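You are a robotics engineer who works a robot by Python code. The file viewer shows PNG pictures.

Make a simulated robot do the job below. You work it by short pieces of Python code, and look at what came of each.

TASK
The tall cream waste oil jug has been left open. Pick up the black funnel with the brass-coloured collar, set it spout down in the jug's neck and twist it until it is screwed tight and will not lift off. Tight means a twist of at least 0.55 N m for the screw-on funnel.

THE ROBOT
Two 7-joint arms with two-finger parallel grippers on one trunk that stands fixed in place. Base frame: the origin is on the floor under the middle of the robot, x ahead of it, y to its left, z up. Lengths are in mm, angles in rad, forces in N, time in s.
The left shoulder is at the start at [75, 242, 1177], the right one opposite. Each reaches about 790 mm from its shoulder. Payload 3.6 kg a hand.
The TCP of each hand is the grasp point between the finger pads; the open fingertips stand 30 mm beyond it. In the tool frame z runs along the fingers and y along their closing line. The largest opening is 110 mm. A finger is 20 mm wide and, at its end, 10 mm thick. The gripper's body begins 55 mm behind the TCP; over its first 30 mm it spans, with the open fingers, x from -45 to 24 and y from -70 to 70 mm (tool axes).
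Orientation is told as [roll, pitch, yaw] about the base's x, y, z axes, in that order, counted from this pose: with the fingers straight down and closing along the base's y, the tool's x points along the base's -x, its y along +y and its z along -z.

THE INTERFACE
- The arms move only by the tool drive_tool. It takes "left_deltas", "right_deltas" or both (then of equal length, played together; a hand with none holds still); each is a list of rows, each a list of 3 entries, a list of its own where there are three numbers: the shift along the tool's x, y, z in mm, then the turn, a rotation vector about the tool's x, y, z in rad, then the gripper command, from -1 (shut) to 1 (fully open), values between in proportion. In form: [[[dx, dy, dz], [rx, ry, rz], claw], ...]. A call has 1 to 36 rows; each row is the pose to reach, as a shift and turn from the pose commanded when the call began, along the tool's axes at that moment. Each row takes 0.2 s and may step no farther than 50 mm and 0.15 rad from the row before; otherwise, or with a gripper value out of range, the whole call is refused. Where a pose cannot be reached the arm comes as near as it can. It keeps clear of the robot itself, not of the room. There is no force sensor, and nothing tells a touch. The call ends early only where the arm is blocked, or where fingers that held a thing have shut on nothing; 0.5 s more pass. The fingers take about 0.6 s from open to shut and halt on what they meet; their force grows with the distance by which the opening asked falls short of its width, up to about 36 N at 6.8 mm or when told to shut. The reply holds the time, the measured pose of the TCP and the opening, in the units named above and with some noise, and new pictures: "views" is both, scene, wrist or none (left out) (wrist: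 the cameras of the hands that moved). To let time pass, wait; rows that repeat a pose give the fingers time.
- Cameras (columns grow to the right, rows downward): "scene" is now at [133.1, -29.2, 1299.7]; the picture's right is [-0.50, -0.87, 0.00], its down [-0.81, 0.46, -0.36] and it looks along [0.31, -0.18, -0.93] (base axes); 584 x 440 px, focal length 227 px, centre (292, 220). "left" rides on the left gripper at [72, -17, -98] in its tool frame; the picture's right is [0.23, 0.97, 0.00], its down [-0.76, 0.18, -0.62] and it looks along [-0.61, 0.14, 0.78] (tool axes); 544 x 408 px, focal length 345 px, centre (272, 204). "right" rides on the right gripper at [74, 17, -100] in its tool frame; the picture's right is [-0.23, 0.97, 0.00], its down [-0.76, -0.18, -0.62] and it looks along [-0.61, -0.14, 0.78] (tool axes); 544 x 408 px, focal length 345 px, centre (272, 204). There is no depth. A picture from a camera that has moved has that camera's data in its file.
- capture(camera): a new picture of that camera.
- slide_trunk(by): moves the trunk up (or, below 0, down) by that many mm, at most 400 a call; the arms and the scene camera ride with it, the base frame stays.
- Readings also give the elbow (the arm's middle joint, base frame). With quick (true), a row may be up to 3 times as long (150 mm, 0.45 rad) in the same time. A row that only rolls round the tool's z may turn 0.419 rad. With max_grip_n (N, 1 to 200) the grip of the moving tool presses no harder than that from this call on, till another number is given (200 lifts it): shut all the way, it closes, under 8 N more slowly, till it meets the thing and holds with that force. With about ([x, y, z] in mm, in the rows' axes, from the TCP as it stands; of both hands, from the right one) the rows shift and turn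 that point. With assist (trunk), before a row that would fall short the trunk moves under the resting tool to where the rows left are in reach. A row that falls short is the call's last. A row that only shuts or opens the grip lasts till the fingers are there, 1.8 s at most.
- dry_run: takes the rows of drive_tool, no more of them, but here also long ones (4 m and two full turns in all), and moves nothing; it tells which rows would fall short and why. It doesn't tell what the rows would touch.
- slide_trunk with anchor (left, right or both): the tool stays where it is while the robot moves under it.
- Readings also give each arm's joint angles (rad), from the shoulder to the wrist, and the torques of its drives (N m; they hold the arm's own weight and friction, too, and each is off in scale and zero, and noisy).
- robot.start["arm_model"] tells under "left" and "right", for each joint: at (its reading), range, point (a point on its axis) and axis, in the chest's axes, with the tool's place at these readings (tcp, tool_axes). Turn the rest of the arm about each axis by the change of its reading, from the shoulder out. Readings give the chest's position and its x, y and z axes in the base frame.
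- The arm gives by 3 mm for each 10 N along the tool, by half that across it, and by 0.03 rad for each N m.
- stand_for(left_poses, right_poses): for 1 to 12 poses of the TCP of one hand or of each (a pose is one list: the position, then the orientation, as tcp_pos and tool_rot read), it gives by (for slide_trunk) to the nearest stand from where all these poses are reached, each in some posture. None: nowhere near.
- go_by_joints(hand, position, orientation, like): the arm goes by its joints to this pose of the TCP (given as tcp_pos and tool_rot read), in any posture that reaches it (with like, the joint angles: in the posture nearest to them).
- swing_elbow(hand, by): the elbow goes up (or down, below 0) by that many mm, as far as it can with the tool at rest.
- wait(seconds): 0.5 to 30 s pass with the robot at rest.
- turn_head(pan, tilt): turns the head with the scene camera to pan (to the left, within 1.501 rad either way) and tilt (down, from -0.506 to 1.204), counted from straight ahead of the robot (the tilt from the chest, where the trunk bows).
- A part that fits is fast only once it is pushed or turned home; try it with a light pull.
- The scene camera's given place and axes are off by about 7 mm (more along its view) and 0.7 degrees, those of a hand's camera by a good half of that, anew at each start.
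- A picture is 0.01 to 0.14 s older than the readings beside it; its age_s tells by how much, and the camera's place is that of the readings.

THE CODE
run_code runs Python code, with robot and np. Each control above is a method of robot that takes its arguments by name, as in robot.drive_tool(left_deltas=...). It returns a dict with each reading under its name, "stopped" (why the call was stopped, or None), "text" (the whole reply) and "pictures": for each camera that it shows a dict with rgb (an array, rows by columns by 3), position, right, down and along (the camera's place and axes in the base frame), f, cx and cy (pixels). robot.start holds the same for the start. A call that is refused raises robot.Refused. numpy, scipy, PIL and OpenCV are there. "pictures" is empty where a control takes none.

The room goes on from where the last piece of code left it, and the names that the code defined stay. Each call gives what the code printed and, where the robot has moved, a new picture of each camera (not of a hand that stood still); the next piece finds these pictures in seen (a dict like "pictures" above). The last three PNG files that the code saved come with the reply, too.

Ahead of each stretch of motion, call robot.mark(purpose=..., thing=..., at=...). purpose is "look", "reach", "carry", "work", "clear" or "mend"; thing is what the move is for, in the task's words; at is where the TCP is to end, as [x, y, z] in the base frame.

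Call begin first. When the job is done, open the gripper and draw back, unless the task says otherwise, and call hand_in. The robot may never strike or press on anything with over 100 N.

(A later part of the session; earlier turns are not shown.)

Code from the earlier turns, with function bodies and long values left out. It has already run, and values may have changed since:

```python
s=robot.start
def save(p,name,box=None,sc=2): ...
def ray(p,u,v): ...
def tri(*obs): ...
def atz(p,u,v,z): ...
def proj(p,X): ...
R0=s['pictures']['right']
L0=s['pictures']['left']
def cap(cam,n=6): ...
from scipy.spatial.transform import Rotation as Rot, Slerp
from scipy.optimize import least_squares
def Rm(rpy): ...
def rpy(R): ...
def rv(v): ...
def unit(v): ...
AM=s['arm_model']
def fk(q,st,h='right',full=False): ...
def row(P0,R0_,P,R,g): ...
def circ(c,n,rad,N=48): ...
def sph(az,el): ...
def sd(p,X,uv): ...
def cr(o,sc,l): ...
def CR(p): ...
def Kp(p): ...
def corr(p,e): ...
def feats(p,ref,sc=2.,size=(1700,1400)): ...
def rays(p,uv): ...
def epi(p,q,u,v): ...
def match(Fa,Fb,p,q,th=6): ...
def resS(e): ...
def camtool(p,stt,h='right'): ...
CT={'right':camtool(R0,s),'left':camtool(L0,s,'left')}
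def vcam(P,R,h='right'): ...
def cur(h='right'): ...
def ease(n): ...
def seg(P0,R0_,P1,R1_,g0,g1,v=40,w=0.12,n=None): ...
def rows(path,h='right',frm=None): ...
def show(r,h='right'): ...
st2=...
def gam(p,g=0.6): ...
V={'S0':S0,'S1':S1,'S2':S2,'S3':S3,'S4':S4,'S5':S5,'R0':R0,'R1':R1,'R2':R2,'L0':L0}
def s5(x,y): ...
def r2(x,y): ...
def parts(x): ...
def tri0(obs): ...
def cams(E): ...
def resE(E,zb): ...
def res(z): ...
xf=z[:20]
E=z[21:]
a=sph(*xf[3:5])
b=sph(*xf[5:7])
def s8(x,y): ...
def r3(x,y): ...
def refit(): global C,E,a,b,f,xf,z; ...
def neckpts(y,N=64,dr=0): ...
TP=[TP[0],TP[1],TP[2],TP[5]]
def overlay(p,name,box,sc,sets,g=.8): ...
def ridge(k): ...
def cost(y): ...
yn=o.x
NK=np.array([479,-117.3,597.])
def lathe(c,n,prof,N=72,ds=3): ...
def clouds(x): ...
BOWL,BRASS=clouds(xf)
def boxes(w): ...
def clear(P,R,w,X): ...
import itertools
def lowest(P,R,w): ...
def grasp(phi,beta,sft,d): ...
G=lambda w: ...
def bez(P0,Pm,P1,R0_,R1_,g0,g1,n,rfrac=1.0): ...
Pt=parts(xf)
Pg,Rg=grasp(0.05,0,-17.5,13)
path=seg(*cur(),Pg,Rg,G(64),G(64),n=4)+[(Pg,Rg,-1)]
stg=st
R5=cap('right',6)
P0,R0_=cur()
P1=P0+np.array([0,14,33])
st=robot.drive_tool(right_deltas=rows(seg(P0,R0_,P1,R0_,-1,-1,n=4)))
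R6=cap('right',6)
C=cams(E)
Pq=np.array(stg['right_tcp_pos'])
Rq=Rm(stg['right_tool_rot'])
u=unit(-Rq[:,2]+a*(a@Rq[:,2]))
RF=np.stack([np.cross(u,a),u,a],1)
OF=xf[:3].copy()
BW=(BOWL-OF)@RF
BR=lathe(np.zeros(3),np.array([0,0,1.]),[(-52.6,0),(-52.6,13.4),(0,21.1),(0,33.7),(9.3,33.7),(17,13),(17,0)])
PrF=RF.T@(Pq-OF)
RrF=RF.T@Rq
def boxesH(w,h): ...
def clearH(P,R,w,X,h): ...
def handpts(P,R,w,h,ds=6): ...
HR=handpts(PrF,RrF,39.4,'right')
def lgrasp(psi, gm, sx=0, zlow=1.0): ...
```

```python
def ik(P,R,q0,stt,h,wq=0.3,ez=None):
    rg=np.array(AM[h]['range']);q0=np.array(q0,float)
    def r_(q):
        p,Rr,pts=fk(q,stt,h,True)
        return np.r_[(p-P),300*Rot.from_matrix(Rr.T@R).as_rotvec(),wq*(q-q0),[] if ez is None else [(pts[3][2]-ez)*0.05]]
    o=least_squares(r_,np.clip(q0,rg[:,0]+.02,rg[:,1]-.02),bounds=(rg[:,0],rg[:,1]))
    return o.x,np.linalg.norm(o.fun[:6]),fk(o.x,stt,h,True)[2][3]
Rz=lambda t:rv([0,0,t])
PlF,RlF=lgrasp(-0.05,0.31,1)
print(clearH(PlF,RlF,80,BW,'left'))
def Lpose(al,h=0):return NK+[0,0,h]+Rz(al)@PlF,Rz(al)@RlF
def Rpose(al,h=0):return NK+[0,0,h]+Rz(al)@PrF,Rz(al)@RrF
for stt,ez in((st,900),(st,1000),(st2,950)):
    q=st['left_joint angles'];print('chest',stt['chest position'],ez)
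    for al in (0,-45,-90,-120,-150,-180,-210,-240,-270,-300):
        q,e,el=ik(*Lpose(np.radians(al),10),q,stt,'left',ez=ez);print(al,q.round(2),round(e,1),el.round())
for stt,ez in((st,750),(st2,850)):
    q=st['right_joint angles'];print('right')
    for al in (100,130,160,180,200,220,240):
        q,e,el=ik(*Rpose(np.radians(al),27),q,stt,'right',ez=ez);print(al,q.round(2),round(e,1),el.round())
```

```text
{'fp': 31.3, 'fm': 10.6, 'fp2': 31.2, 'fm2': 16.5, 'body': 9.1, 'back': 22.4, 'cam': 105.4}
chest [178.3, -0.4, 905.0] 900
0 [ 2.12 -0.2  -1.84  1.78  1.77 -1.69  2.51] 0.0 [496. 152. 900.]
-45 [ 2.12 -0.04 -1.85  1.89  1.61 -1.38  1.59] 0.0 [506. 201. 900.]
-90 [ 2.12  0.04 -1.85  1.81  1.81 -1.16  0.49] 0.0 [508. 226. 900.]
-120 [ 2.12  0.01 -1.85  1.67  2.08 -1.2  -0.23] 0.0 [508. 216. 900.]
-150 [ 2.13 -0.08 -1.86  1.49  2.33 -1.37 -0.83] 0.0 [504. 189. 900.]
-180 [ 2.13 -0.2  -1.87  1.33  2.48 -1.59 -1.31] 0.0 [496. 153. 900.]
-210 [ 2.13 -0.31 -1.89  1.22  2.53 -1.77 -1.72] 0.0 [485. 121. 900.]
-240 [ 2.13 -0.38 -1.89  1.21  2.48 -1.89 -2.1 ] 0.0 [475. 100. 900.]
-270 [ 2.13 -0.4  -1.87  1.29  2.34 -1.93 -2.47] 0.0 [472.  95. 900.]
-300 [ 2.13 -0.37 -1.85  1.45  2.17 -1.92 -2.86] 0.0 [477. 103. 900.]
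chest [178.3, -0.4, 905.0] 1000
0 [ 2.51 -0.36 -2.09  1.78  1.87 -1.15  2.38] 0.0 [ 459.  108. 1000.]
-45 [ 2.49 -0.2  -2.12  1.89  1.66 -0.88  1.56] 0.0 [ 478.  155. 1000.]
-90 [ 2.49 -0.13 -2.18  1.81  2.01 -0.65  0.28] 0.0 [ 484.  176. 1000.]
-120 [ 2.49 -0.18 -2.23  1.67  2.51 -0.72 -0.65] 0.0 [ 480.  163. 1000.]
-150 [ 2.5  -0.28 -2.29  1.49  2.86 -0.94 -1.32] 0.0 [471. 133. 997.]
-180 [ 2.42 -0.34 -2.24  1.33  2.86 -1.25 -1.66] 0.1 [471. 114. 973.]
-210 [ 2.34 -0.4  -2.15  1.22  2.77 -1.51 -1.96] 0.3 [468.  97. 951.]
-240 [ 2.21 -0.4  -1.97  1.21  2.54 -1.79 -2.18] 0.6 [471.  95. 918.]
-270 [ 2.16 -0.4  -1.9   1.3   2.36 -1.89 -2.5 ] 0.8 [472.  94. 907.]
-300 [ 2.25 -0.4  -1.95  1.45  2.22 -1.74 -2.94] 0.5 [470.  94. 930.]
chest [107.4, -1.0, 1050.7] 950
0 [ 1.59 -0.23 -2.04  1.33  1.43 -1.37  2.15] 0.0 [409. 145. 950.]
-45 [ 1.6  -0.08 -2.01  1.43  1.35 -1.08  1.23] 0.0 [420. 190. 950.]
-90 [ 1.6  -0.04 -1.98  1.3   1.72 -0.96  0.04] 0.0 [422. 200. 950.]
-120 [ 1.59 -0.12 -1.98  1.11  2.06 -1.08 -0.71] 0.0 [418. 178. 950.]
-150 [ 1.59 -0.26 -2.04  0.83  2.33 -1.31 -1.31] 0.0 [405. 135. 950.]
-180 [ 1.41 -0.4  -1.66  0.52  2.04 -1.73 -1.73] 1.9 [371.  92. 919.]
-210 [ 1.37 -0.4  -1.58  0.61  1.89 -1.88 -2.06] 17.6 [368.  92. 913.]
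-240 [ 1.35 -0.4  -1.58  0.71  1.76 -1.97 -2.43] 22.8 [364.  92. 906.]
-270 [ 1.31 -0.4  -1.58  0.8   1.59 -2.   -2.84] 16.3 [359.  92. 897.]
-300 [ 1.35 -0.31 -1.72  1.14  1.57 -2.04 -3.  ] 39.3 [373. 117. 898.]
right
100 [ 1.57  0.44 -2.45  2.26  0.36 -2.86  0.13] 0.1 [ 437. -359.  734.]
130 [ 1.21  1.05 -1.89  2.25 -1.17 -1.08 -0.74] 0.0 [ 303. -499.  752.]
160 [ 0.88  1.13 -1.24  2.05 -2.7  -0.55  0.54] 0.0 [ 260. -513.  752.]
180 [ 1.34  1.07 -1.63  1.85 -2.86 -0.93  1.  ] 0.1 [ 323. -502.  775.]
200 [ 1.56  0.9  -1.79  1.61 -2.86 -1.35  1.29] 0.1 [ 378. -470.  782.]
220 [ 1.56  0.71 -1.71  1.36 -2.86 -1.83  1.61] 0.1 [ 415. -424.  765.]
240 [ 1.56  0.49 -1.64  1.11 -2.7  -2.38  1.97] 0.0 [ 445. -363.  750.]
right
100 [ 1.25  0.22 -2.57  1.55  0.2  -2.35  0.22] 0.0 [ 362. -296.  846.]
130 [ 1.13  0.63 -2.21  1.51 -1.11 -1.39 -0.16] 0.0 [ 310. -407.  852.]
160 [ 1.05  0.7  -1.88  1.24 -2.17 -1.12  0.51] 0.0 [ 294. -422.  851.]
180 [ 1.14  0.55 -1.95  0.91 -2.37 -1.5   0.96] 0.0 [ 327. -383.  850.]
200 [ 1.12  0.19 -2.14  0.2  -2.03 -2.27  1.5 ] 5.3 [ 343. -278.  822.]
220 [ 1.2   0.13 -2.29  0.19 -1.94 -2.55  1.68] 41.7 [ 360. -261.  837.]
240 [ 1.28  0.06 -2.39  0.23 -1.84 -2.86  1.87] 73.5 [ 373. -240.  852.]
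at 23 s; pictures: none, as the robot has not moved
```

```python
for ez in (720,800,900):
    q=[1.34,1.07,-1.63,1.85,0,0.93,-1.5];print('right',ez)
    for al in (160,180,200,215,240):
        q,e,el=ik(*Rpose(np.radians(al),27),q,st,'right',ez=ez);print(al,q.round(2),round(e,1),el.round())
for ez in (680,720,900):
    q=[1.34,1.07,-1.63,1.85,-2.5,-0.93,1];print('right -',ez)
    for al in (125,160,180,200,215):
        q,e,el=ik(*Rpose(np.radians(al),27),q,st,'right',ez=ez);print(al,q.round(2),round(e,1),el.round())
print('vent',tri0([(C[k],u_,v_) for k,u_,v_ in TP[3][0]]))
print('handle root',tri((C['S8'],300+410/11,260+583/11),(C['R0'],444+385/5,20+495/5)))
for zz in (350,400,450):print(zz,atz(C['S8'],375,320,zz),atz(C['S8'],269,318,zz),atz(C['S8'],320,268,zz),atz(C['S8'],314,390,zz))
```

```text
right 720
160 [ 0.55  1.04 -0.83  2.05 -0.32  0.54 -2.46] 0.0 [ 221. -500.  720.]
180 [ 0.83  0.99 -0.96  1.85 -0.7   0.99 -2.27] 0.0 [ 270. -491.  720.]
200 [ 1.11  0.88 -1.15  1.61 -0.92  1.46 -2.34] 0.0 [ 329. -465.  720.]
215 [ 1.26  0.74 -1.25  1.42 -1.11  1.82 -2.48] 0.0 [ 371. -433.  720.]
240 [ 1.41  0.48 -1.34  1.11 -1.65  2.54 -2.95] 0.0 [ 426. -361.  720.]
right 800
160 [ 1.    1.15 -1.39  2.05  0.28  0.58 -3.  ] 0.1 [ 272. -515.  762.]
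180 [ 1.58  1.04 -1.94  1.85  0.    0.95 -2.82] 0.0 [ 348. -498.  800.]
200 [ 1.69  0.88 -1.98  1.61 -0.36  1.34 -2.71] 0.0 [ 394. -465.  800.]
215 [ 1.75  0.72 -2.03  1.42 -0.56  1.67 -2.78] 0.0 [ 429. -428.  800.]
240 [ 1.65  0.48 -1.8   1.11 -1.22  2.32 -3.  ] 0.3 [ 455. -361.  766.]
right 900
160 [ 1.01  1.15 -1.39  2.05  0.29  0.58 -3.  ] 0.5 [ 273. -515.  762.]
180 [ 1.78  0.99 -2.22  1.85  0.18  1.   -3.  ] 0.3 [ 373. -489.  822.]
200 [ 1.96  0.74 -2.42  1.61 -0.05  1.4  -3.  ] 0.2 [ 434. -438.  844.]
215 [ 1.94  0.6  -2.39  1.43 -0.31  1.69 -3.  ] 0.2 [ 458. -403.  837.]
240 [ 1.66  0.48 -1.83  1.12 -1.19  2.31 -3.  ] 1.2 [ 456. -361.  770.]
right - 680
125 [ 0.24  0.87 -0.8   2.27 -1.44 -0.51 -1.08] 0.0 [ 157. -467.  681.]
160 [ 0.75  1.11 -1.08  2.05 -2.86 -0.54  0.67] 0.2 [ 247. -510.  741.]
180 [ 1.33  1.07 -1.62  1.85 -2.86 -0.93  1.  ] 0.3 [ 323. -502.  775.]
200 [ 1.56  0.9  -1.79  1.61 -2.86 -1.35  1.29] 0.3 [ 378. -470.  782.]
215 [ 1.58  0.76 -1.75  1.42 -2.86 -1.7   1.52] 0.3 [ 408. -436.  771.]
right - 720
125 [ 0.83  1.03 -1.5   2.27 -1.19 -0.98 -0.91] 0.0 [ 256. -495.  720.]
160 [ 0.75  1.11 -1.08  2.05 -2.86 -0.54  0.67] 0.1 [ 247. -510.  741.]
180 [ 1.34  1.07 -1.63  1.85 -2.86 -0.93  1.  ] 0.2 [ 323. -502.  775.]
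200 [ 1.56  0.9  -1.79  1.61 -2.86 -1.35  1.29] 0.2 [ 378. -470.  782.]
215 [ 1.58  0.76 -1.75  1.42 -2.86 -1.7   1.52] 0.2 [ 408. -436.  771.]
right - 900
125 [ 1.72  0.73 -2.57  2.27 -0.69 -1.79 -0.45] 0.3 [ 414. -439.  787.]
160 [ 1.93  0.93 -2.57  2.05 -1.67 -1.05 -0.01] 0.1 [ 389. -482.  841.]
180 [ 2.01  0.84 -2.57  1.85 -2.09 -1.15  0.49] 0.1 [ 414. -463.  855.]
200 [ 2.03  0.67 -2.57  1.61 -2.25 -1.45  0.86] 0.1 [ 449. -422.  858.]
215 [ 2.02  0.52 -2.57  1.42 -2.26 -1.73  1.07] 0.1 [ 472. -383.  854.]
vent [ 385.058 -103.132  539.295]
handle root (array([ 442.7, -123. ,  559.1]), [0.9, 0.9])
350 [ 464.8 -272.9  350. ] [513.7  24.1 350. ] [ 645.5 -154.3  350. ] [333.9 -69.2 350. ]
400 [ 454.1 -253.8  400. ] [499.4  21.3 400. ] [ 621.5 -143.9  400. ] [332.8 -65.1 400. ]
450 [ 443.4 -234.8  450. ] [485.1  18.6 450. ] [ 597.5 -133.6  450. ] [331.7 -61.  450. ]
at 23 s; pictures: none, as the robot has not moved
```

```python
AL=np.radians(200)
FUN=np.vstack([BW[::7],BR[::7]]);FUNt=(FUN-PrF)@RrF
P0,R0_=cur();P1,R1_=Rpose(AL,85)
def cub(A,B,Cc,D,t):return (1-t)**3*A+3*t*(1-t)**2*B+3*t*t*(1-t)*Cc+t**3*D
def sm(t,a_,b_):t=np.clip((t-a_)/(b_-a_),0,1);return 0.6*t+0.4*(3*t*t-2*t**3)
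k=Rot.from_matrix(R0_.T@R1_).as_rotvec();print(np.linalg.norm(k),R0_@k)
def mk(n,mode):
    o=[]
    for i,t in enumerate(ease(n)):
        P=cub(P0,P0+[0,40,260],P1+[-30,-120,110],P1,t);tr=sm((i+1)/n,0.06,0.97)
        if mode=='geo':R=R0_@rv(k*tr)
        else:
            ax=np.cross(R0_[:,2],R1_[:,2]);ax=unit(ax)*np.arccos(R0_[:,2]@R1_[:,2]);tw=Rot.from_matrix((rv(ax)@R0_).T@R1_).as_rotvec()[2]
            if mode=='other':tw-=np.sign(tw)*2*np.pi
            R=rv(ax*tr)@R0_@Rz(tw*tr)
        o.append((P,R,-1))
    return o
for mode in('geo','other'):
    path=mk(34,mode);print(mode,robot.dry_run(right_deltas=rows(path))['text'])
    q=st['right_joint angles'];pv=(P0,R0_)
    for i,(P,R,g) in enumerate(path):
        q,e,el=ik(P,R,q,st,'right');X=FUNt@R.T+P
        if i%3==0:print(i,P.round(),R[:,2].round(2),q.round(2),round(e,1),X.min(0).round(),X.max(0).round(),round(Rot.from_matrix(pv[1].T@R).magnitude(),3))
        pv=(P,R)
```

```text
2.6133005275880583 [ 0.041  1.561 -2.096]
geo right hand would fall short: row 19, 20, 21, 22, 23, 24, 25, 26, 27, 28, 29, 30, 31, 32, 33, 34 (row 19: joint 2, 6 at its end (1 is at the shoulder); short by 5.0 mm and 0.017 rad; another posture of the arm reaches the last pose; with assist the robot looks for a place from which the rows are in reach)
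0 [ 230. -629.  344.] [-0.07 -0.33 -0.94] [ 0.24  1.36 -1.08  1.4   0.69 -0.52 -0.22] 0.0 [ 188. -801.  300.] [ 361. -593.  438.] 0.0
3 [ 233. -618.  387.] [-0.16 -0.32 -0.93] [ 0.25  1.5  -1.08  1.59  0.91 -0.66 -0.2 ] 0.0 [ 190. -792.  337.] [ 356. -582.  478.] 0.06
6 [ 243. -595.  443.] [-0.33 -0.27 -0.91] [ 0.3   1.64 -1.02  1.77  1.29 -0.92 -0.2 ] 0.0 [ 197. -769.  385.] [ 352. -559.  534.] 0.076
9 [ 264. -556.  506.] [-0.5  -0.19 -0.84] [ 0.35  1.72 -0.88  1.9   1.71 -1.31 -0.05] 0.0 [ 194. -723.  441.] [ 355. -521.  598.] 0.088
12 [ 294. -501.  569.] [-0.67 -0.05 -0.75] [ 0.37  1.69 -0.62  1.96  2.18 -1.83  0.31] 0.0 [ 197. -659.  501.] [ 360. -468.  661.] 0.096
15 [ 331. -435.  624.] [-0.78  0.13 -0.62] [-0.3   1.9   0.08  1.93  2.67 -1.9   0.56] 0.0 [ 205. -579.  561.] [ 377. -403.  719.] 0.1
18 [ 372. -362.  666.] [-0.82  0.33 -0.47] [-0.61  1.87  0.52  1.98  2.86 -1.94  0.95] 43.9 [ 224. -494.  611.] [ 393. -328.  773.] 0.101
21 [ 410. -292.  691.] [-0.79  0.52 -0.32] [-1.15  1.85  1.17  2.05  2.86 -1.75  1.29] 91.0 [ 249. -415.  647.] [ 429. -252.  810.] 0.098
24 [ 442. -231.  700.] [-0.7   0.69 -0.19] [-1.15  1.91  1.21  2.12  2.86 -1.41  1.44] 112.3 [ 273. -345.  657.] [ 460. -187.  831.] 0.091
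27 [ 464. -183.  695.] [-0.56  0.82 -0.1 ] [-1.15  1.96  1.23  2.16  2.86 -1.12  1.56] 119.2 [ 299. -289.  654.] [ 487. -137.  835.] 0.08
30 [ 476. -150.  682.] [-0.42  0.91 -0.03] [-1.15  1.99  1.22  2.19  2.86 -0.89  1.64] 121.5 [ 314. -246.  642.] [ 505. -103.  830.] 0.066
33 [ 482. -131.  668.] [-0.34  0.94 -0.  ] [-1.15  2.01  1.19  2.2   2.86 -0.76  1.66] 123.4 [ 323. -221.  629.] [513. -84. 821.] 0.0
other right hand would fall short: row 25, 30, 31, 32, 33, 34 (row 25: joint 4 at its end (1 is at the shoulder); short by 18.0 mm and 5.009 rad; another posture of the arm reaches the last pose; with assist the robot looks for a place from which the rows are in reach)
0 [ 230. -629.  344.] [-0.07 -0.33 -0.94] [ 0.24  1.36 -1.08  1.4   0.69 -0.52 -0.22] 0.0 [ 188. -801.  300.] [ 361. -593.  438.] 0.0
3 [ 233. -618.  387.] [-0.1  -0.26 -0.96] [ 0.24  1.52 -1.11  1.57  0.85 -0.49 -0.47] 0.0 [ 193. -784.  324.] [ 373. -581.  472.] 0.102
6 [ 243. -595.  443.] [-0.15 -0.12 -0.98] [ 0.2   1.73 -1.06  1.74  1.32 -0.43 -1.16] 0.0 [ 209. -744.  348.] [ 387. -557.  512.] 0.129
9 [ 264. -556.  506.] [-0.21  0.05 -0.98] [ 0.33  1.9  -1.09  1.9   1.91 -0.56 -1.97] 0.0 [ 229. -668.  389.] [ 398. -501.  558.] 0.149
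12 [ 294. -501.  569.] [-0.27  0.23 -0.93] [ 0.53  1.99 -1.06  2.01  2.28 -0.89 -2.44] 0.0 [ 251. -560.  451.] [ 429. -390.  617.] 0.164
15 [ 331. -435.  624.] [-0.32  0.42 -0.85] [ 0.66  1.97 -0.92  2.08  2.56 -1.23 -2.71] 0.0 [ 286. -466.  536.] [ 476. -282.  697.] 0.171
18 [ 372. -362.  666.] [-0.36  0.59 -0.72] [ 0.74  1.81 -0.73  2.1   2.77 -1.5  -2.87] 0.0 [ 327. -383.  617.] [ 507. -191.  768.] 0.172
21 [ 410. -292.  691.] [-0.38  0.73 -0.57] [ 0.69  1.49 -0.46  2.07  2.86 -1.68 -2.97] 0.0 [ 355. -314.  652.] [ 519. -127.  812.] 0.167
24 [ 442. -231.  700.] [-0.38  0.84 -0.39] [ 0.7   1.04 -0.26  2.01  2.84 -1.9  -3.  ] 0.0 [ 344. -263.  661.] [514. -91. 812.] 0.155
27 [ 464. -183.  695.] [-0.37  0.9  -0.23] [ 0.68  0.56 -0.06  1.93  2.84 -2.24 -3.  ] 0.0 [ 336. -249.  651.] [500. -85. 841.] 0.137
30 [ 476. -150.  682.] [-0.35  0.93 -0.08] [ 0.67  0.17  0.11  1.89  2.86 -2.56 -3.  ] 18.3 [ 326. -235.  640.] [510. -89. 838.] 0.112
33 [ 482. -131.  668.] [-0.34  0.94 -0.  ] [ 0.66 -0.02  0.18  1.88  2.86 -2.73 -3.  ] 39.4 [ 323. -221.  629.] [513. -84. 821.] 0.0
at 23 s; pictures: scene
```

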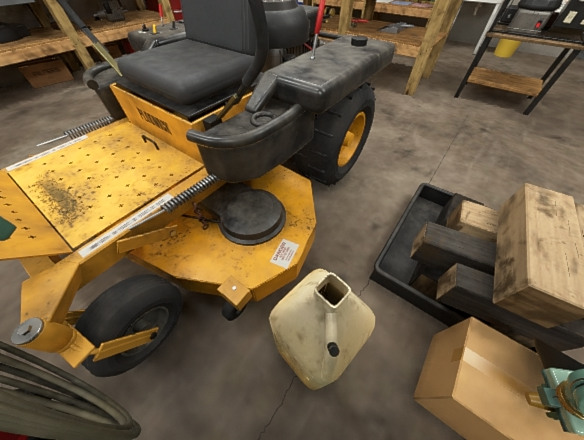

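```python
qs=np.array(st['right_joint angles']);cand={}
for nm,qi,ez in(('minus',[1.9,0.8,-2.3,1.7,-2.4,-1.4,1.0],850),('plus',[1.11,0.88,-1.15,1.61,-0.92,1.46,-2.34],780)):
    qe,e,el=ik(P1,R1_,qi,st,'right',ez=ez);print(nm,qe.round(2),e)
    n=34;path=[];pv=(P0,R0_);tot=0;mx=0
    dR0=Rot.from_matrix(fk(qs,st)[1].T@R0_).as_rotvec()
    for i,t in enumerate(ease(n)):
        tr=sm((i+1)/n,0.03,1.0);pj,R=fk(qs+(qe-qs)*tr,st);R=Rot.from_matrix(R).as_matrix()@rv(dR0*(1-tr));P=cub(P0,P0+[0,40,260],P1+[-30,-120,110],P1,t)
        path.append((P,R,-1));X=FUNt@R.T+P;da=Rot.from_matrix(pv[1].T@R).magnitude();tot+=da;mx=max(mx,da);pv=(P,R)
        if i%3==0:print(i,P.round(),pj.round(),R[:,2].round(2),R[:,0].round(2),X.min(0).round(),X.max(0).round())
    cand[nm]=path;print(tot,mx,robot.dry_run(right_deltas=rows(path))['text'])
```

```text
minus [ 1.94  0.93 -2.15  1.78 -2.65 -1.29  1.18] 0.0004321360295099844
0 [ 230. -629.  344.] [ 231. -631.  334.] [-0.07 -0.33 -0.94] [-0.33 -0.88  0.33] [ 188. -801.  300.] [ 361. -593.  438.]
3 [ 233. -618.  387.] [ 272. -619.  329.] [ 0.04 -0.37 -0.93] [-0.2  -0.91  0.35] [ 195. -783.  347.] [ 375. -582.  485.]
6 [ 243. -595.  443.] [ 332. -599.  330.] [ 0.21 -0.39 -0.9 ] [-0.06 -0.92  0.39] [ 210. -750.  403.] [ 396. -560.  548.]
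9 [ 264. -556.  506.] [ 410. -566.  344.] [ 0.44 -0.37 -0.82] [ 0.09 -0.89  0.45] [ 236. -693.  465.] [ 427. -521.  618.]
12 [ 294. -501.  569.] [ 496. -514.  377.] [ 0.69 -0.26 -0.67] [ 0.2  -0.82  0.53] [ 272. -611.  527.] [ 457. -440.  685.]
15 [ 331. -435.  624.] [ 574. -442.  433.] [ 0.89 -0.05 -0.45] [ 0.27 -0.74  0.62] [ 306. -520.  582.] [ 477. -351.  741.]
18 [ 372. -362.  666.] [ 623. -355.  504.] [ 0.95  0.24 -0.18] [ 0.29 -0.64  0.71] [ 316. -433.  625.] [ 479. -261.  806.]
21 [ 410. -292.  691.] [ 632. -268.  576.] [0.83 0.55 0.07] [ 0.29 -0.53  0.8 ] [ 321. -358.  652.] [ 470. -190.  855.]
24 [ 442. -231.  700.] [ 606. -197.  631.] [0.55 0.81 0.21] [ 0.25 -0.4   0.88] [ 328. -304.  662.] [ 489. -136.  871.]
27 [ 464. -183.  695.] [ 561. -151.  662.] [0.2  0.95 0.22] [ 0.19 -0.26  0.95] [ 331. -261.  657.] [ 506. -107.  862.]
30 [ 476. -150.  682.] [ 516. -131.  671.] [-0.11  0.98  0.13] [ 0.1  -0.12  0.99] [ 330. -238.  643.] [512. -92. 843.]
33 [ 482. -131.  668.] [ 482. -131.  668.] [-0.34  0.94 -0.  ] [0. 0. 1.] [ 323. -221.  629.] [513. -84. 821.]
3.7640334152544255 0.14705352998871735 right hand would fall short: row 29 (row 29: joint 4 at its end (1 is at the shoulder); short by 12.0 mm and 5.341 rad; another posture of the arm reaches the last pose; with assist the robot looks for a place from which the rows are in reach)
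plus [ 1.42  1.   -1.45  1.78 -0.64  1.31 -2.33] 0.0003545871520779693
0 [ 230. -629.  344.] [ 231. -631.  334.] [-0.07 -0.33 -0.94] [-0.33 -0.88  0.33] [ 188. -801.  300.] [ 361. -593.  438.]
3 [ 233. -618.  387.] [ 278. -595.  324.] [ 0.07 -0.22 -0.97] [-0.19 -0.96  0.21] [ 195. -783.  336.] [ 376. -580.  479.]
6 [ 243. -595.  443.] [ 336. -546.  322.] [ 0.23 -0.07 -0.97] [ 0.03 -1.    0.08] [ 212. -748.  394.] [ 401. -557.  534.]
9 [ 264. -556.  506.] [ 398. -485.  333.] [ 0.38  0.12 -0.92] [ 0.3  -0.96  0.  ] [ 240. -688.  459.] [ 431. -514.  601.]
12 [ 294. -501.  569.] [ 456. -417.  361.] [ 0.49  0.33 -0.8 ] [ 0.57 -0.82  0.01] [ 266. -609.  523.] [ 470. -442.  676.]
15 [ 331. -435.  624.] [ 502. -347.  405.] [ 0.54  0.55 -0.64] [ 0.78 -0.61  0.13] [ 300. -513.  582.] [ 504. -348.  741.]
18 [ 372. -362.  666.] [ 530. -281.  459.] [ 0.49  0.75 -0.45] [ 0.86 -0.37  0.34] [ 339. -424.  631.] [ 520. -252.  788.]
21 [ 410. -292.  691.] [ 539. -226.  516.] [ 0.37  0.89 -0.27] [ 0.8  -0.16  0.58] [ 350. -344.  653.] [ 522. -177.  817.]
24 [ 442. -231.  700.] [ 533. -183.  569.] [ 0.18  0.97 -0.13] [ 0.62 -0.01  0.78] [ 345. -289.  659.] [ 506. -121.  848.]
27 [ 464. -183.  695.] [ 517. -155.  613.] [-0.01  1.   -0.05] [0.39 0.05 0.92] [ 335. -253.  653.] [505. -92. 855.]
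30 [ 476. -150.  682.] [ 498. -139.  645.] [-0.2   0.98 -0.01] [0.17 0.04 0.98] [ 332. -231.  641.] [512. -83. 841.]
33 [ 482. -131.  668.] [ 482. -131.  668.] [-0.34  0.94 -0.  ] [0. 0. 1.] [ 323. -221.  629.] [513. -84. 821.]
3.77086679694873 0.1413021406348083 right hand would fall short: row 28 (row 28: joint 4 at its end (1 is at the shoulder); short by 14.0 mm and 5.445 rad; another posture of the arm reaches the last pose; with assist the robot looks for a place from which the rows are in reach)
at 23 s; pictures: scene
```

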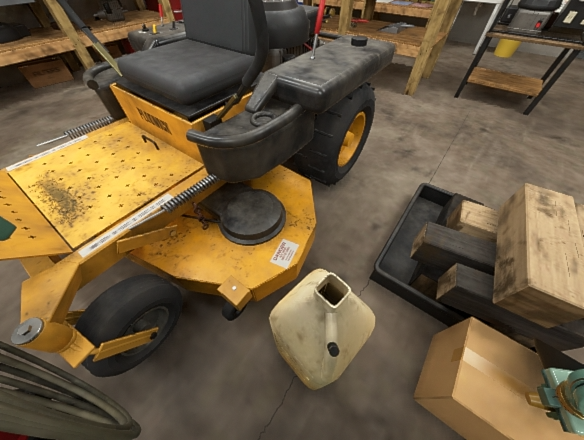

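```python
def rows(path,h='right',frm=None):
    P0_,R0__=frm or cur(h);o=[];pv=np.zeros(3)
    for p in path:
        r_=row(P0_,R0__,*p);k=np.array(r_[1]);n_=np.linalg.norm(k)
        if n_>1e-6:k=min([k,k*(1-2*np.pi/n_)],key=lambda c:np.linalg.norm(c-pv))
        r_[1]=k.tolist();pv=k;o.append(r_)
    return o
def steps(rw):
    A=np.array([[0]*6]+[r_[0]+r_[1] for r_ in rw]);d=np.diff(A,axis=0);return np.linalg.norm(d[:,:3],axis=1).max().round(1),np.linalg.norm(d[:,3:],axis=1).max().round(3)
n=36
qe,e,el=ik(P1,R1_,[1.11,0.88,-1.15,1.61,-0.92,1.46,-2.34],st,'right',ez=780)
kk=k*(1-2*np.pi/np.linalg.norm(k))
pr=[(cub(P0,P0+[0,40,270],P1+[30,-130,90],P1,t),R0_@rv(kk*sm((i+1)/n,0.05,1.0)),-1) for i,t in enumerate(ease(n))]
Pl0,Rl0=cur('left');Plg,Rlg=Lpose(AL,27);Pl1=Plg-Rlg[:,2]*150
kl=Rot.from_matrix(Rl0.T@Rlg).as_rotvec();print(Rl0@kl,Pl1,rpy(Rlg))
pl=[(cub(Pl0,Pl0+[90,-90,70],Pl1+[40,130,50],Pl1,t),Rl0@rv(kl*t),1+(G(80)-1)*t) for t in ease(n)]
print(steps(rows(pr)),steps(rows(pl,'left')))
print(robot.dry_run(right_deltas=rows(pr),left_deltas=rows(pl,'left'))['text'])
q=qs;ql=st['left_joint angles']
for i in range(2,n,3):
    P,R,g=pr[i];X=FUNt@R.T+P;q,e,el=ik(P,R,q,st,'right');ql,e2,el2=ik(*pl[i][:2],ql,st,'left')
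    print(i,P.round(),R[:,2].round(2),q.round(2),round(e),X.min(0).round(),X.max(0).round(),min(clearH(*pl[i][:2],90,X,'left').values()),el2.round())
ext=pr[1::2]+[(*Rpose(AL,27),-1)]*3+[(Rpose(AL,27)[0]-R1_[:,2]*dd,R1_,1) for dd in(40,80,120,170)]
extl=pl[1::2]+[(Pl1,Rlg,G(80)),(Plg-Rlg[:,2]*50,Rlg,G(80))]+[(Plg,Rlg,G(67))]*5
print(robot.dry_run(right_deltas=rows(ext),left_deltas=rows(extl,'left'))['text'])
```

```text
[-0.442 -0.069 -2.811] [ 530.518 -101.416  799.471] [ 0.    -0.31  -2.843]
(np.float64(30.1), np.float64(0.129)) (np.float64(19.2), np.float64(0.103))
every row is in reach
2 [ 232. -624.  369.] [ 0.   -0.33 -0.94] [ 0.16  1.46 -1.06  1.54  0.43 -0.5   0.03] 0 [ 191. -793.  328.] [ 368. -587.  466.] 1027.9 [305. 519. 993.]
5 [ 240. -607.  419.] [ 0.21 -0.32 -0.93] [ 0.15  1.63 -1.21  1.76 -0.29 -0.58  0.71] 0 [ 205. -769.  378.] [ 386. -571.  521.] 966.5 [ 323.  507. 1002.]
8 [ 258. -578.  476.] [ 0.44 -0.24 -0.87] [ 0.17  1.78 -1.35  1.95 -0.7  -0.85  1.06] 0 [ 229. -727.  435.] [ 419. -541.  585.] 865.3 [ 346.  492. 1009.]
11 [ 286. -535.  535.] [ 0.65 -0.1  -0.76] [ 0.19  1.89 -1.44  2.09 -0.95 -1.13  1.16] 0 [ 265. -660.  497.] [ 453. -495.  648.] 743.9 [ 374.  471. 1012.]
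14 [ 325. -479.  590.] [ 0.8   0.11 -0.6 ] [ 0.21  1.97 -1.44  2.21 -1.16 -1.31  1.13] 0 [ 307. -582.  553.] [ 486. -411.  706.] 602.6 [ 404.  445. 1010.]
17 [ 367. -415.  636.] [ 0.84  0.36 -0.41] [ 0.22  2.01 -1.32  2.29 -1.37 -1.35  1.03] 0 [ 341. -496.  598.] [ 511. -324.  750.] 463.6 [ 436.  411. 1003.]
20 [ 409. -347.  669.] [ 0.76  0.61 -0.23] [ 0.22  1.99 -1.09  2.31 -1.59 -1.26  0.93] 0 [ 353. -411.  629.] [ 521. -242.  801.] 329.6 [464. 371. 990.]
23 [ 444. -282.  688.] [ 0.58  0.81 -0.08] [ 0.18  1.85 -0.76  2.27 -1.91 -1.05  0.93] 0 [ 359. -344.  647.] [ 520. -174.  840.] 214.6 [487. 326. 974.]
26 [ 469. -225.  694.] [0.33 0.94 0.01] [-0.5   2.02 -0.03  2.15 -1.9  -1.21  0.87] 0 [ 358. -288.  653.] [ 515. -125.  855.] 127.1 [500. 280. 957.]
29 [ 481. -181.  689.] [0.07 1.   0.05] [-0.71  2.24  0.22  2.01 -1.93 -1.34  0.85] 0 [ 348. -256.  648.] [523. -96. 853.] 84.9 [505. 240. 941.]
32 [ 484. -150.  679.] [-0.17  0.99  0.04] [-0.81  2.41  0.32  1.88 -2.   -1.43  0.83] 0 [ 339. -234.  639.] [520. -85. 838.] 66.7 [505. 208. 929.]
35 [ 482. -131.  668.] [-0.34  0.94 -0.  ] [-0.85  2.53  0.37  1.78 -2.07 -1.49  0.81] 0 [ 323. -221.  629.] [513. -84. 821.] 63.3 [503. 186. 921.]
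every row is in reach
at 23 s; pictures: scene
```

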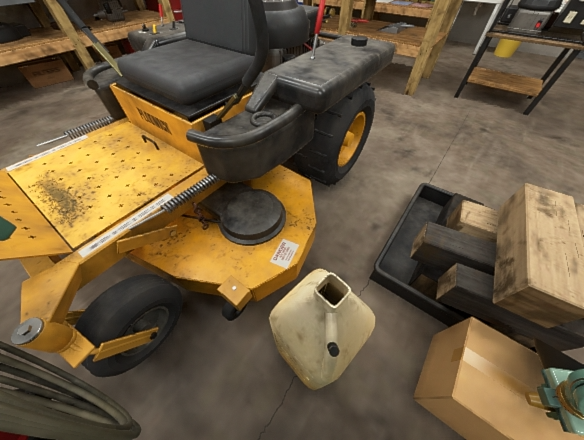

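```python
robot.mark(purpose='carry',thing='black funnel with the brass-coloured collar',at=P1.round().tolist())
st=robot.drive_tool(right_deltas=rows(pr),left_deltas=rows(pl,'left'));show(st);show(st,'left');print(P1,rpy(R1_));sth=st
R7=cap('right',5);L1=cap('left',5);S9=cap('scene',5);V.update(R7=R7,L1=L1,S9=S9);C=cams(E)
def funnel_from(h,PF,RFh):
    P,R=cur(h);Rf=R@RFh.T;return P-Rf@PF,Rf
ez_=np.array([0,0,1.]);mF=RF.T@(xf[12:15]-OF);bF=RF.T@b
def fparts(O,Rf):
    D=dict(spout=np.vstack([circ([0,0,-52.6],ez_,13.4),circ([0,0,0],ez_,21.1)]),collar=np.vstack([circ([0,0,0],ez_,33.7),circ([0,0,9.3],ez_,33.7)]),top=circ([0,0,9.3],ez_,33.7),rim=circ(mF,bF,86.4),neck=np.vstack([circ(mF-bF*80.45,bF,23.45),circ(mF-bF*100.4,bF,11.7)]),bowl=np.vstack([circ(mF-bF*80.45,bF,23.45),circ(mF,bF,86.4)]))
    return {k_:v_@Rf.T+O for k_,v_ in D.items()}
Of,Rf=funnel_from('right',PrF,RrF);Pt=fparts(Of,Rf);yk=np.r_[NK,yn[3:]]
sets=[(Pt['spout'],'red'),(Pt['collar'],'blue'),(Pt['neck'],'lime'),(Pt['rim'],'lime'),(neckpts(yk),'magenta')]
overlay(C['L1'],'a.png',(100,0,440,280),4,sets,.7)
overlay(C['R7'],'b.png',(100,0,440,280),4,sets,.7)
```

```text
None 31.5 {'tcp_pos': [480.2, -128.6, 666.2], 'tool_rot': [-0.874, 1.564, -2.093], 'width': 39.4, 'joint angles': [-0.915, 2.423, 0.524, 1.782, -2.25, -1.395, 0.897], 'joint torques': [13.39, 0.38, 4.4, 0.32, 0.48, -0.48, 0.04], 'elbow': [439.7, -435.4, 907.1]} [178.6, -0.5, 904.8]
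None 31.5 {'tcp_pos': [529.3, -101.3, 799.2], 'tool_rot': [-0.003, -0.308, -2.837], 'width': 80.0, 'joint angles': [2.08, -0.103, -1.271, 1.286, 2.628, -2.283, -0.548], 'joint torques': [16.26, 0.45, 3.3, 1.58, 0.36, 0.13, -0.07], 'elbow': [500.5, 181.6, 902.0]} [178.6, -0.5, 904.8]
[ 482.095 -130.844  667.853] [-0.689  1.568 -1.911]
at 31 s; pictures: scene, right, left, a.png, b.png
```

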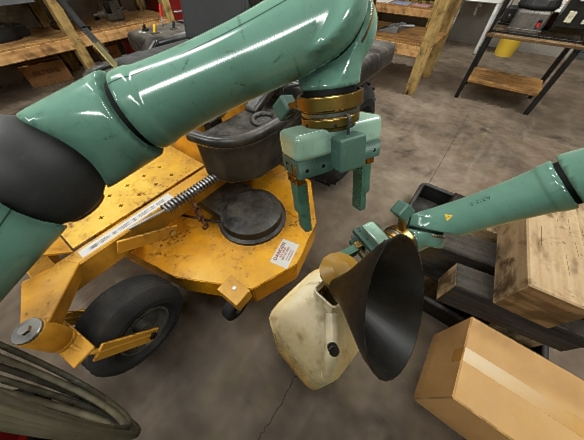

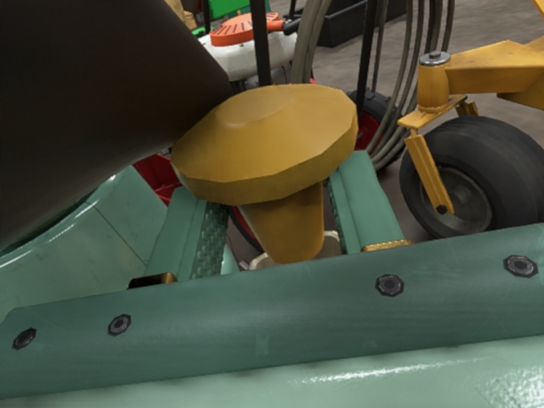

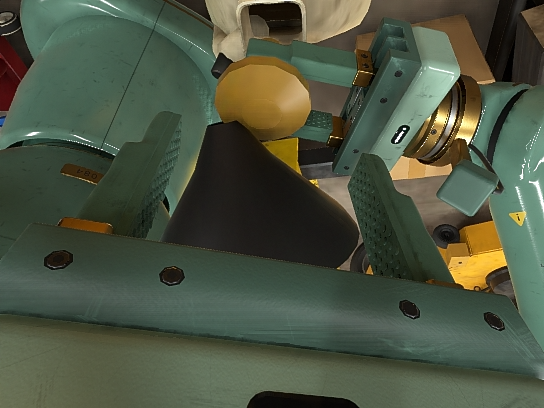

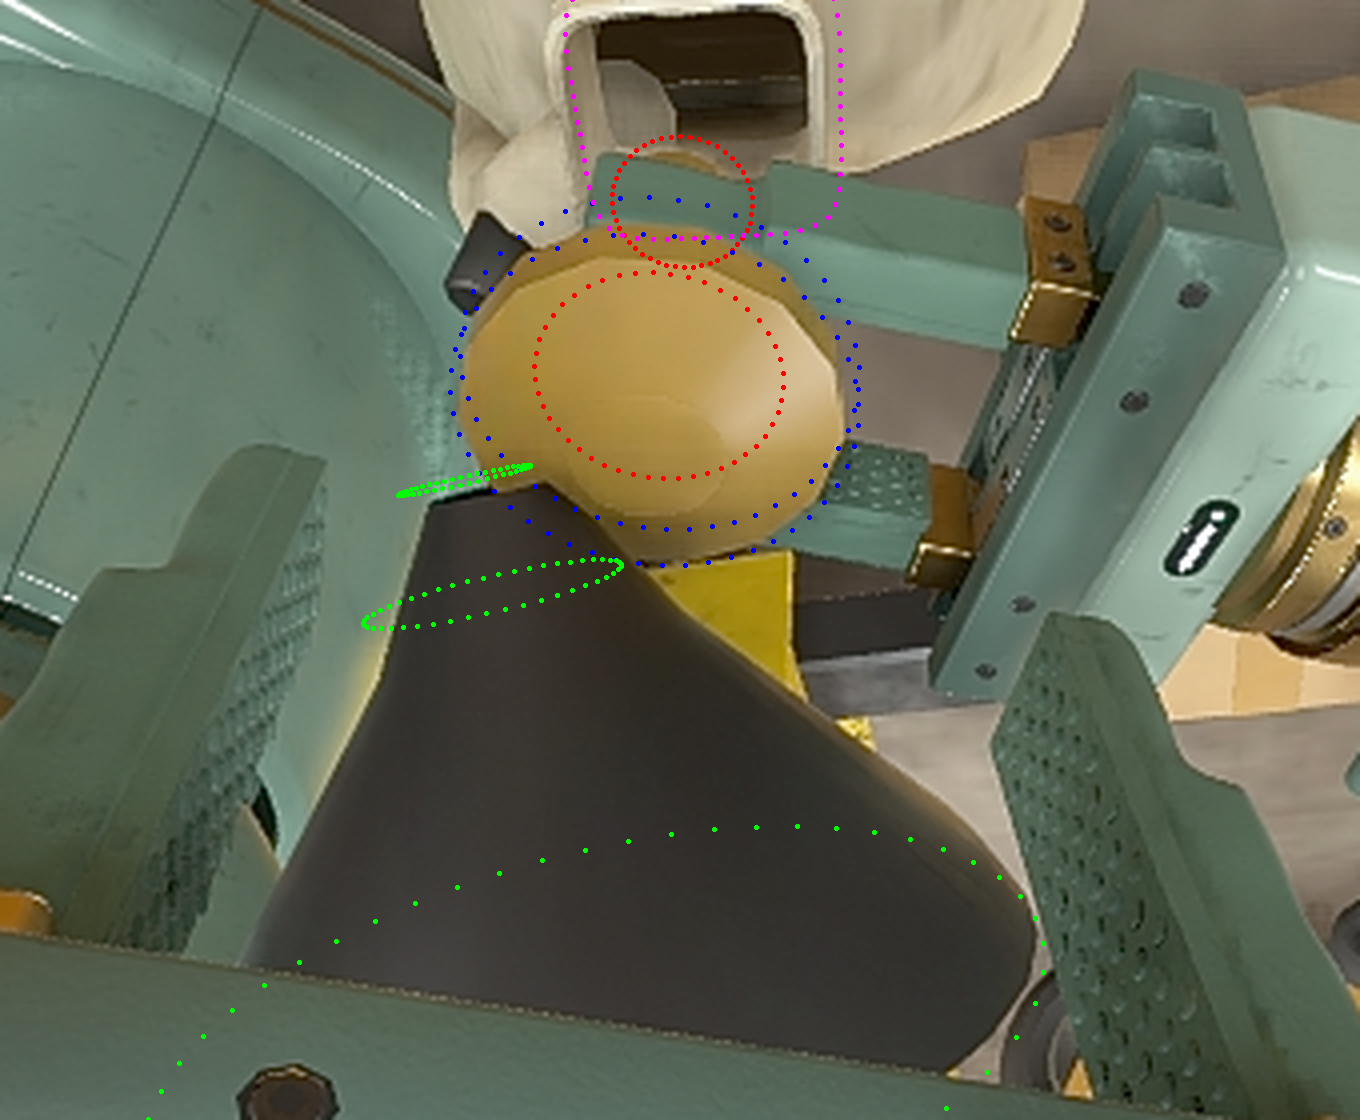

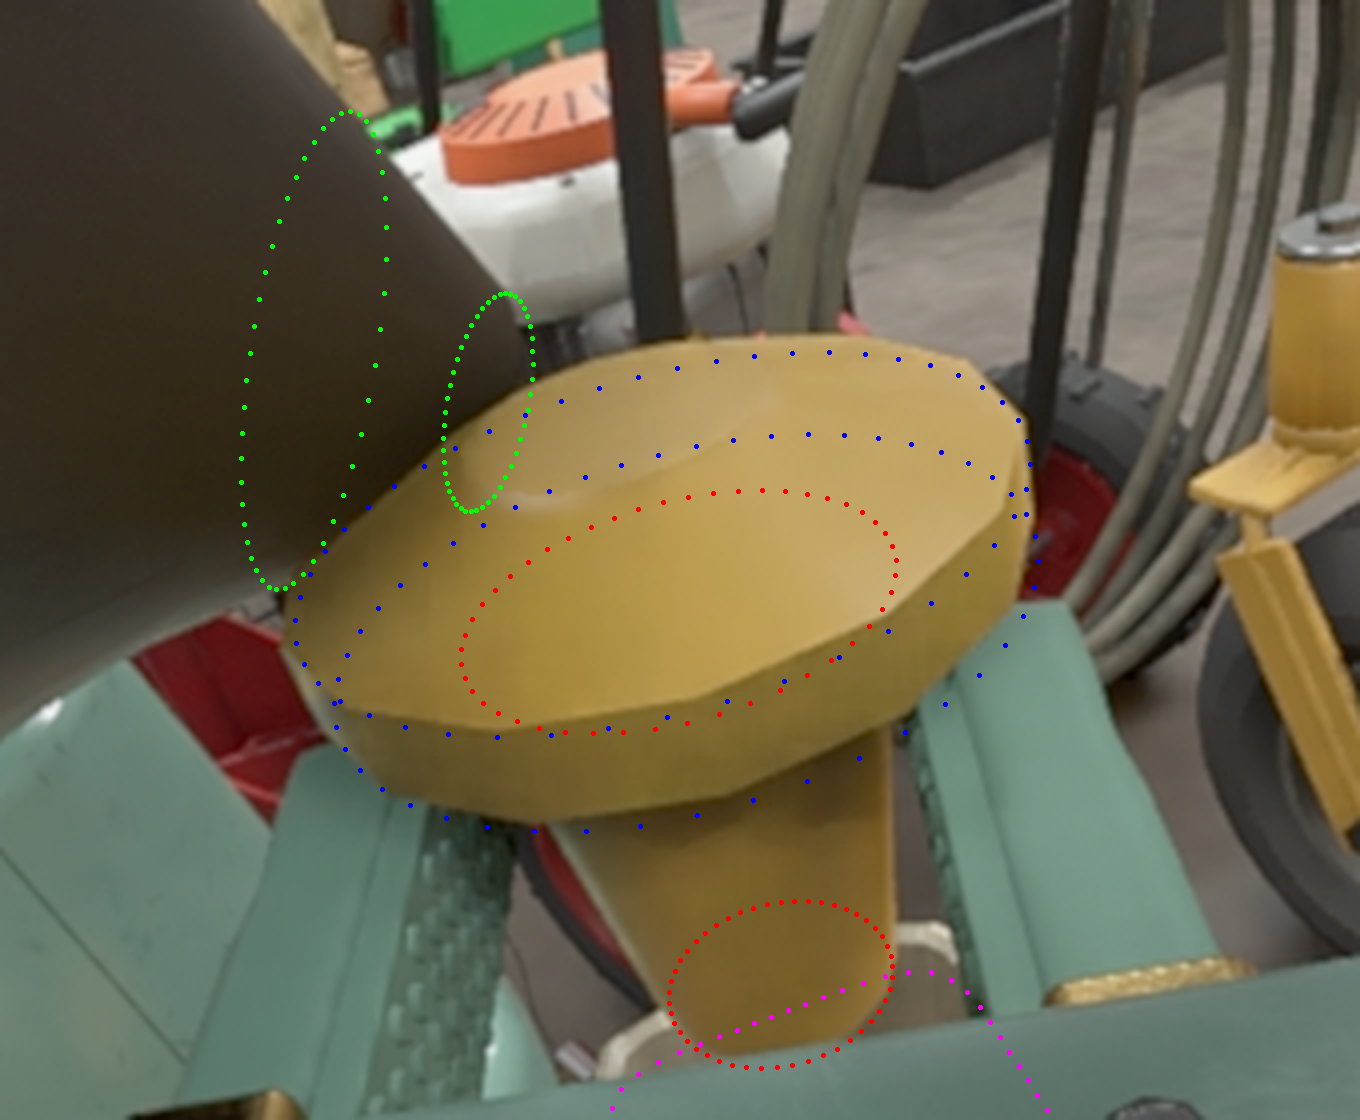

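```python
def tips(P,R,w):return np.array([[sx,sy*w/2,zz] for sx in(-10,10) for sy in(-1,1) for zz in (30,0)])@R.T+P
overlay(C['L1'],'a.png',(150,0,400,210),6,[(tips(*cur('left'),80),'red'),(tips(*cur('right'),39.4),'blue')],.7)
overlay(C['S9'],'b.png',(285,190,435,390),7,sets+[(tips(*cur('left'),80),'red')],.7)
overlay(C['R0'],'c.png',(100,70,460,230),4,[(tips(np.array(s['right_tcp_pos']),Rm(s['right_tool_rot']),110),'red')],.7)
for p,stt,h in((L0,s,'left'),(L1,st,'left'),(R0,s,'right'),(R5,stg,'right'),(R7,st,'right')):
    t_,M_=camtool(p,stt,h);print(h,t_,Rot.from_matrix(CT[h][1].T@M_).as_rotvec())
```

```text
left [ 72.1   -17.896 -97.964] [0. 0. 0.]
left [ 72.678 -17.528 -98.834] [-0.002 -0.001 -0.003]
right [  73.567   17.646 -100.871] [0. 0. 0.]
right [  73.87   17.94 -100.09] [ 0.001 -0.001 -0.004]
right [  74.956   17.487 -100.205] [ 0.002 -0.003 -0.002]
at 31 s; pictures: a.png, b.png, c.png
```

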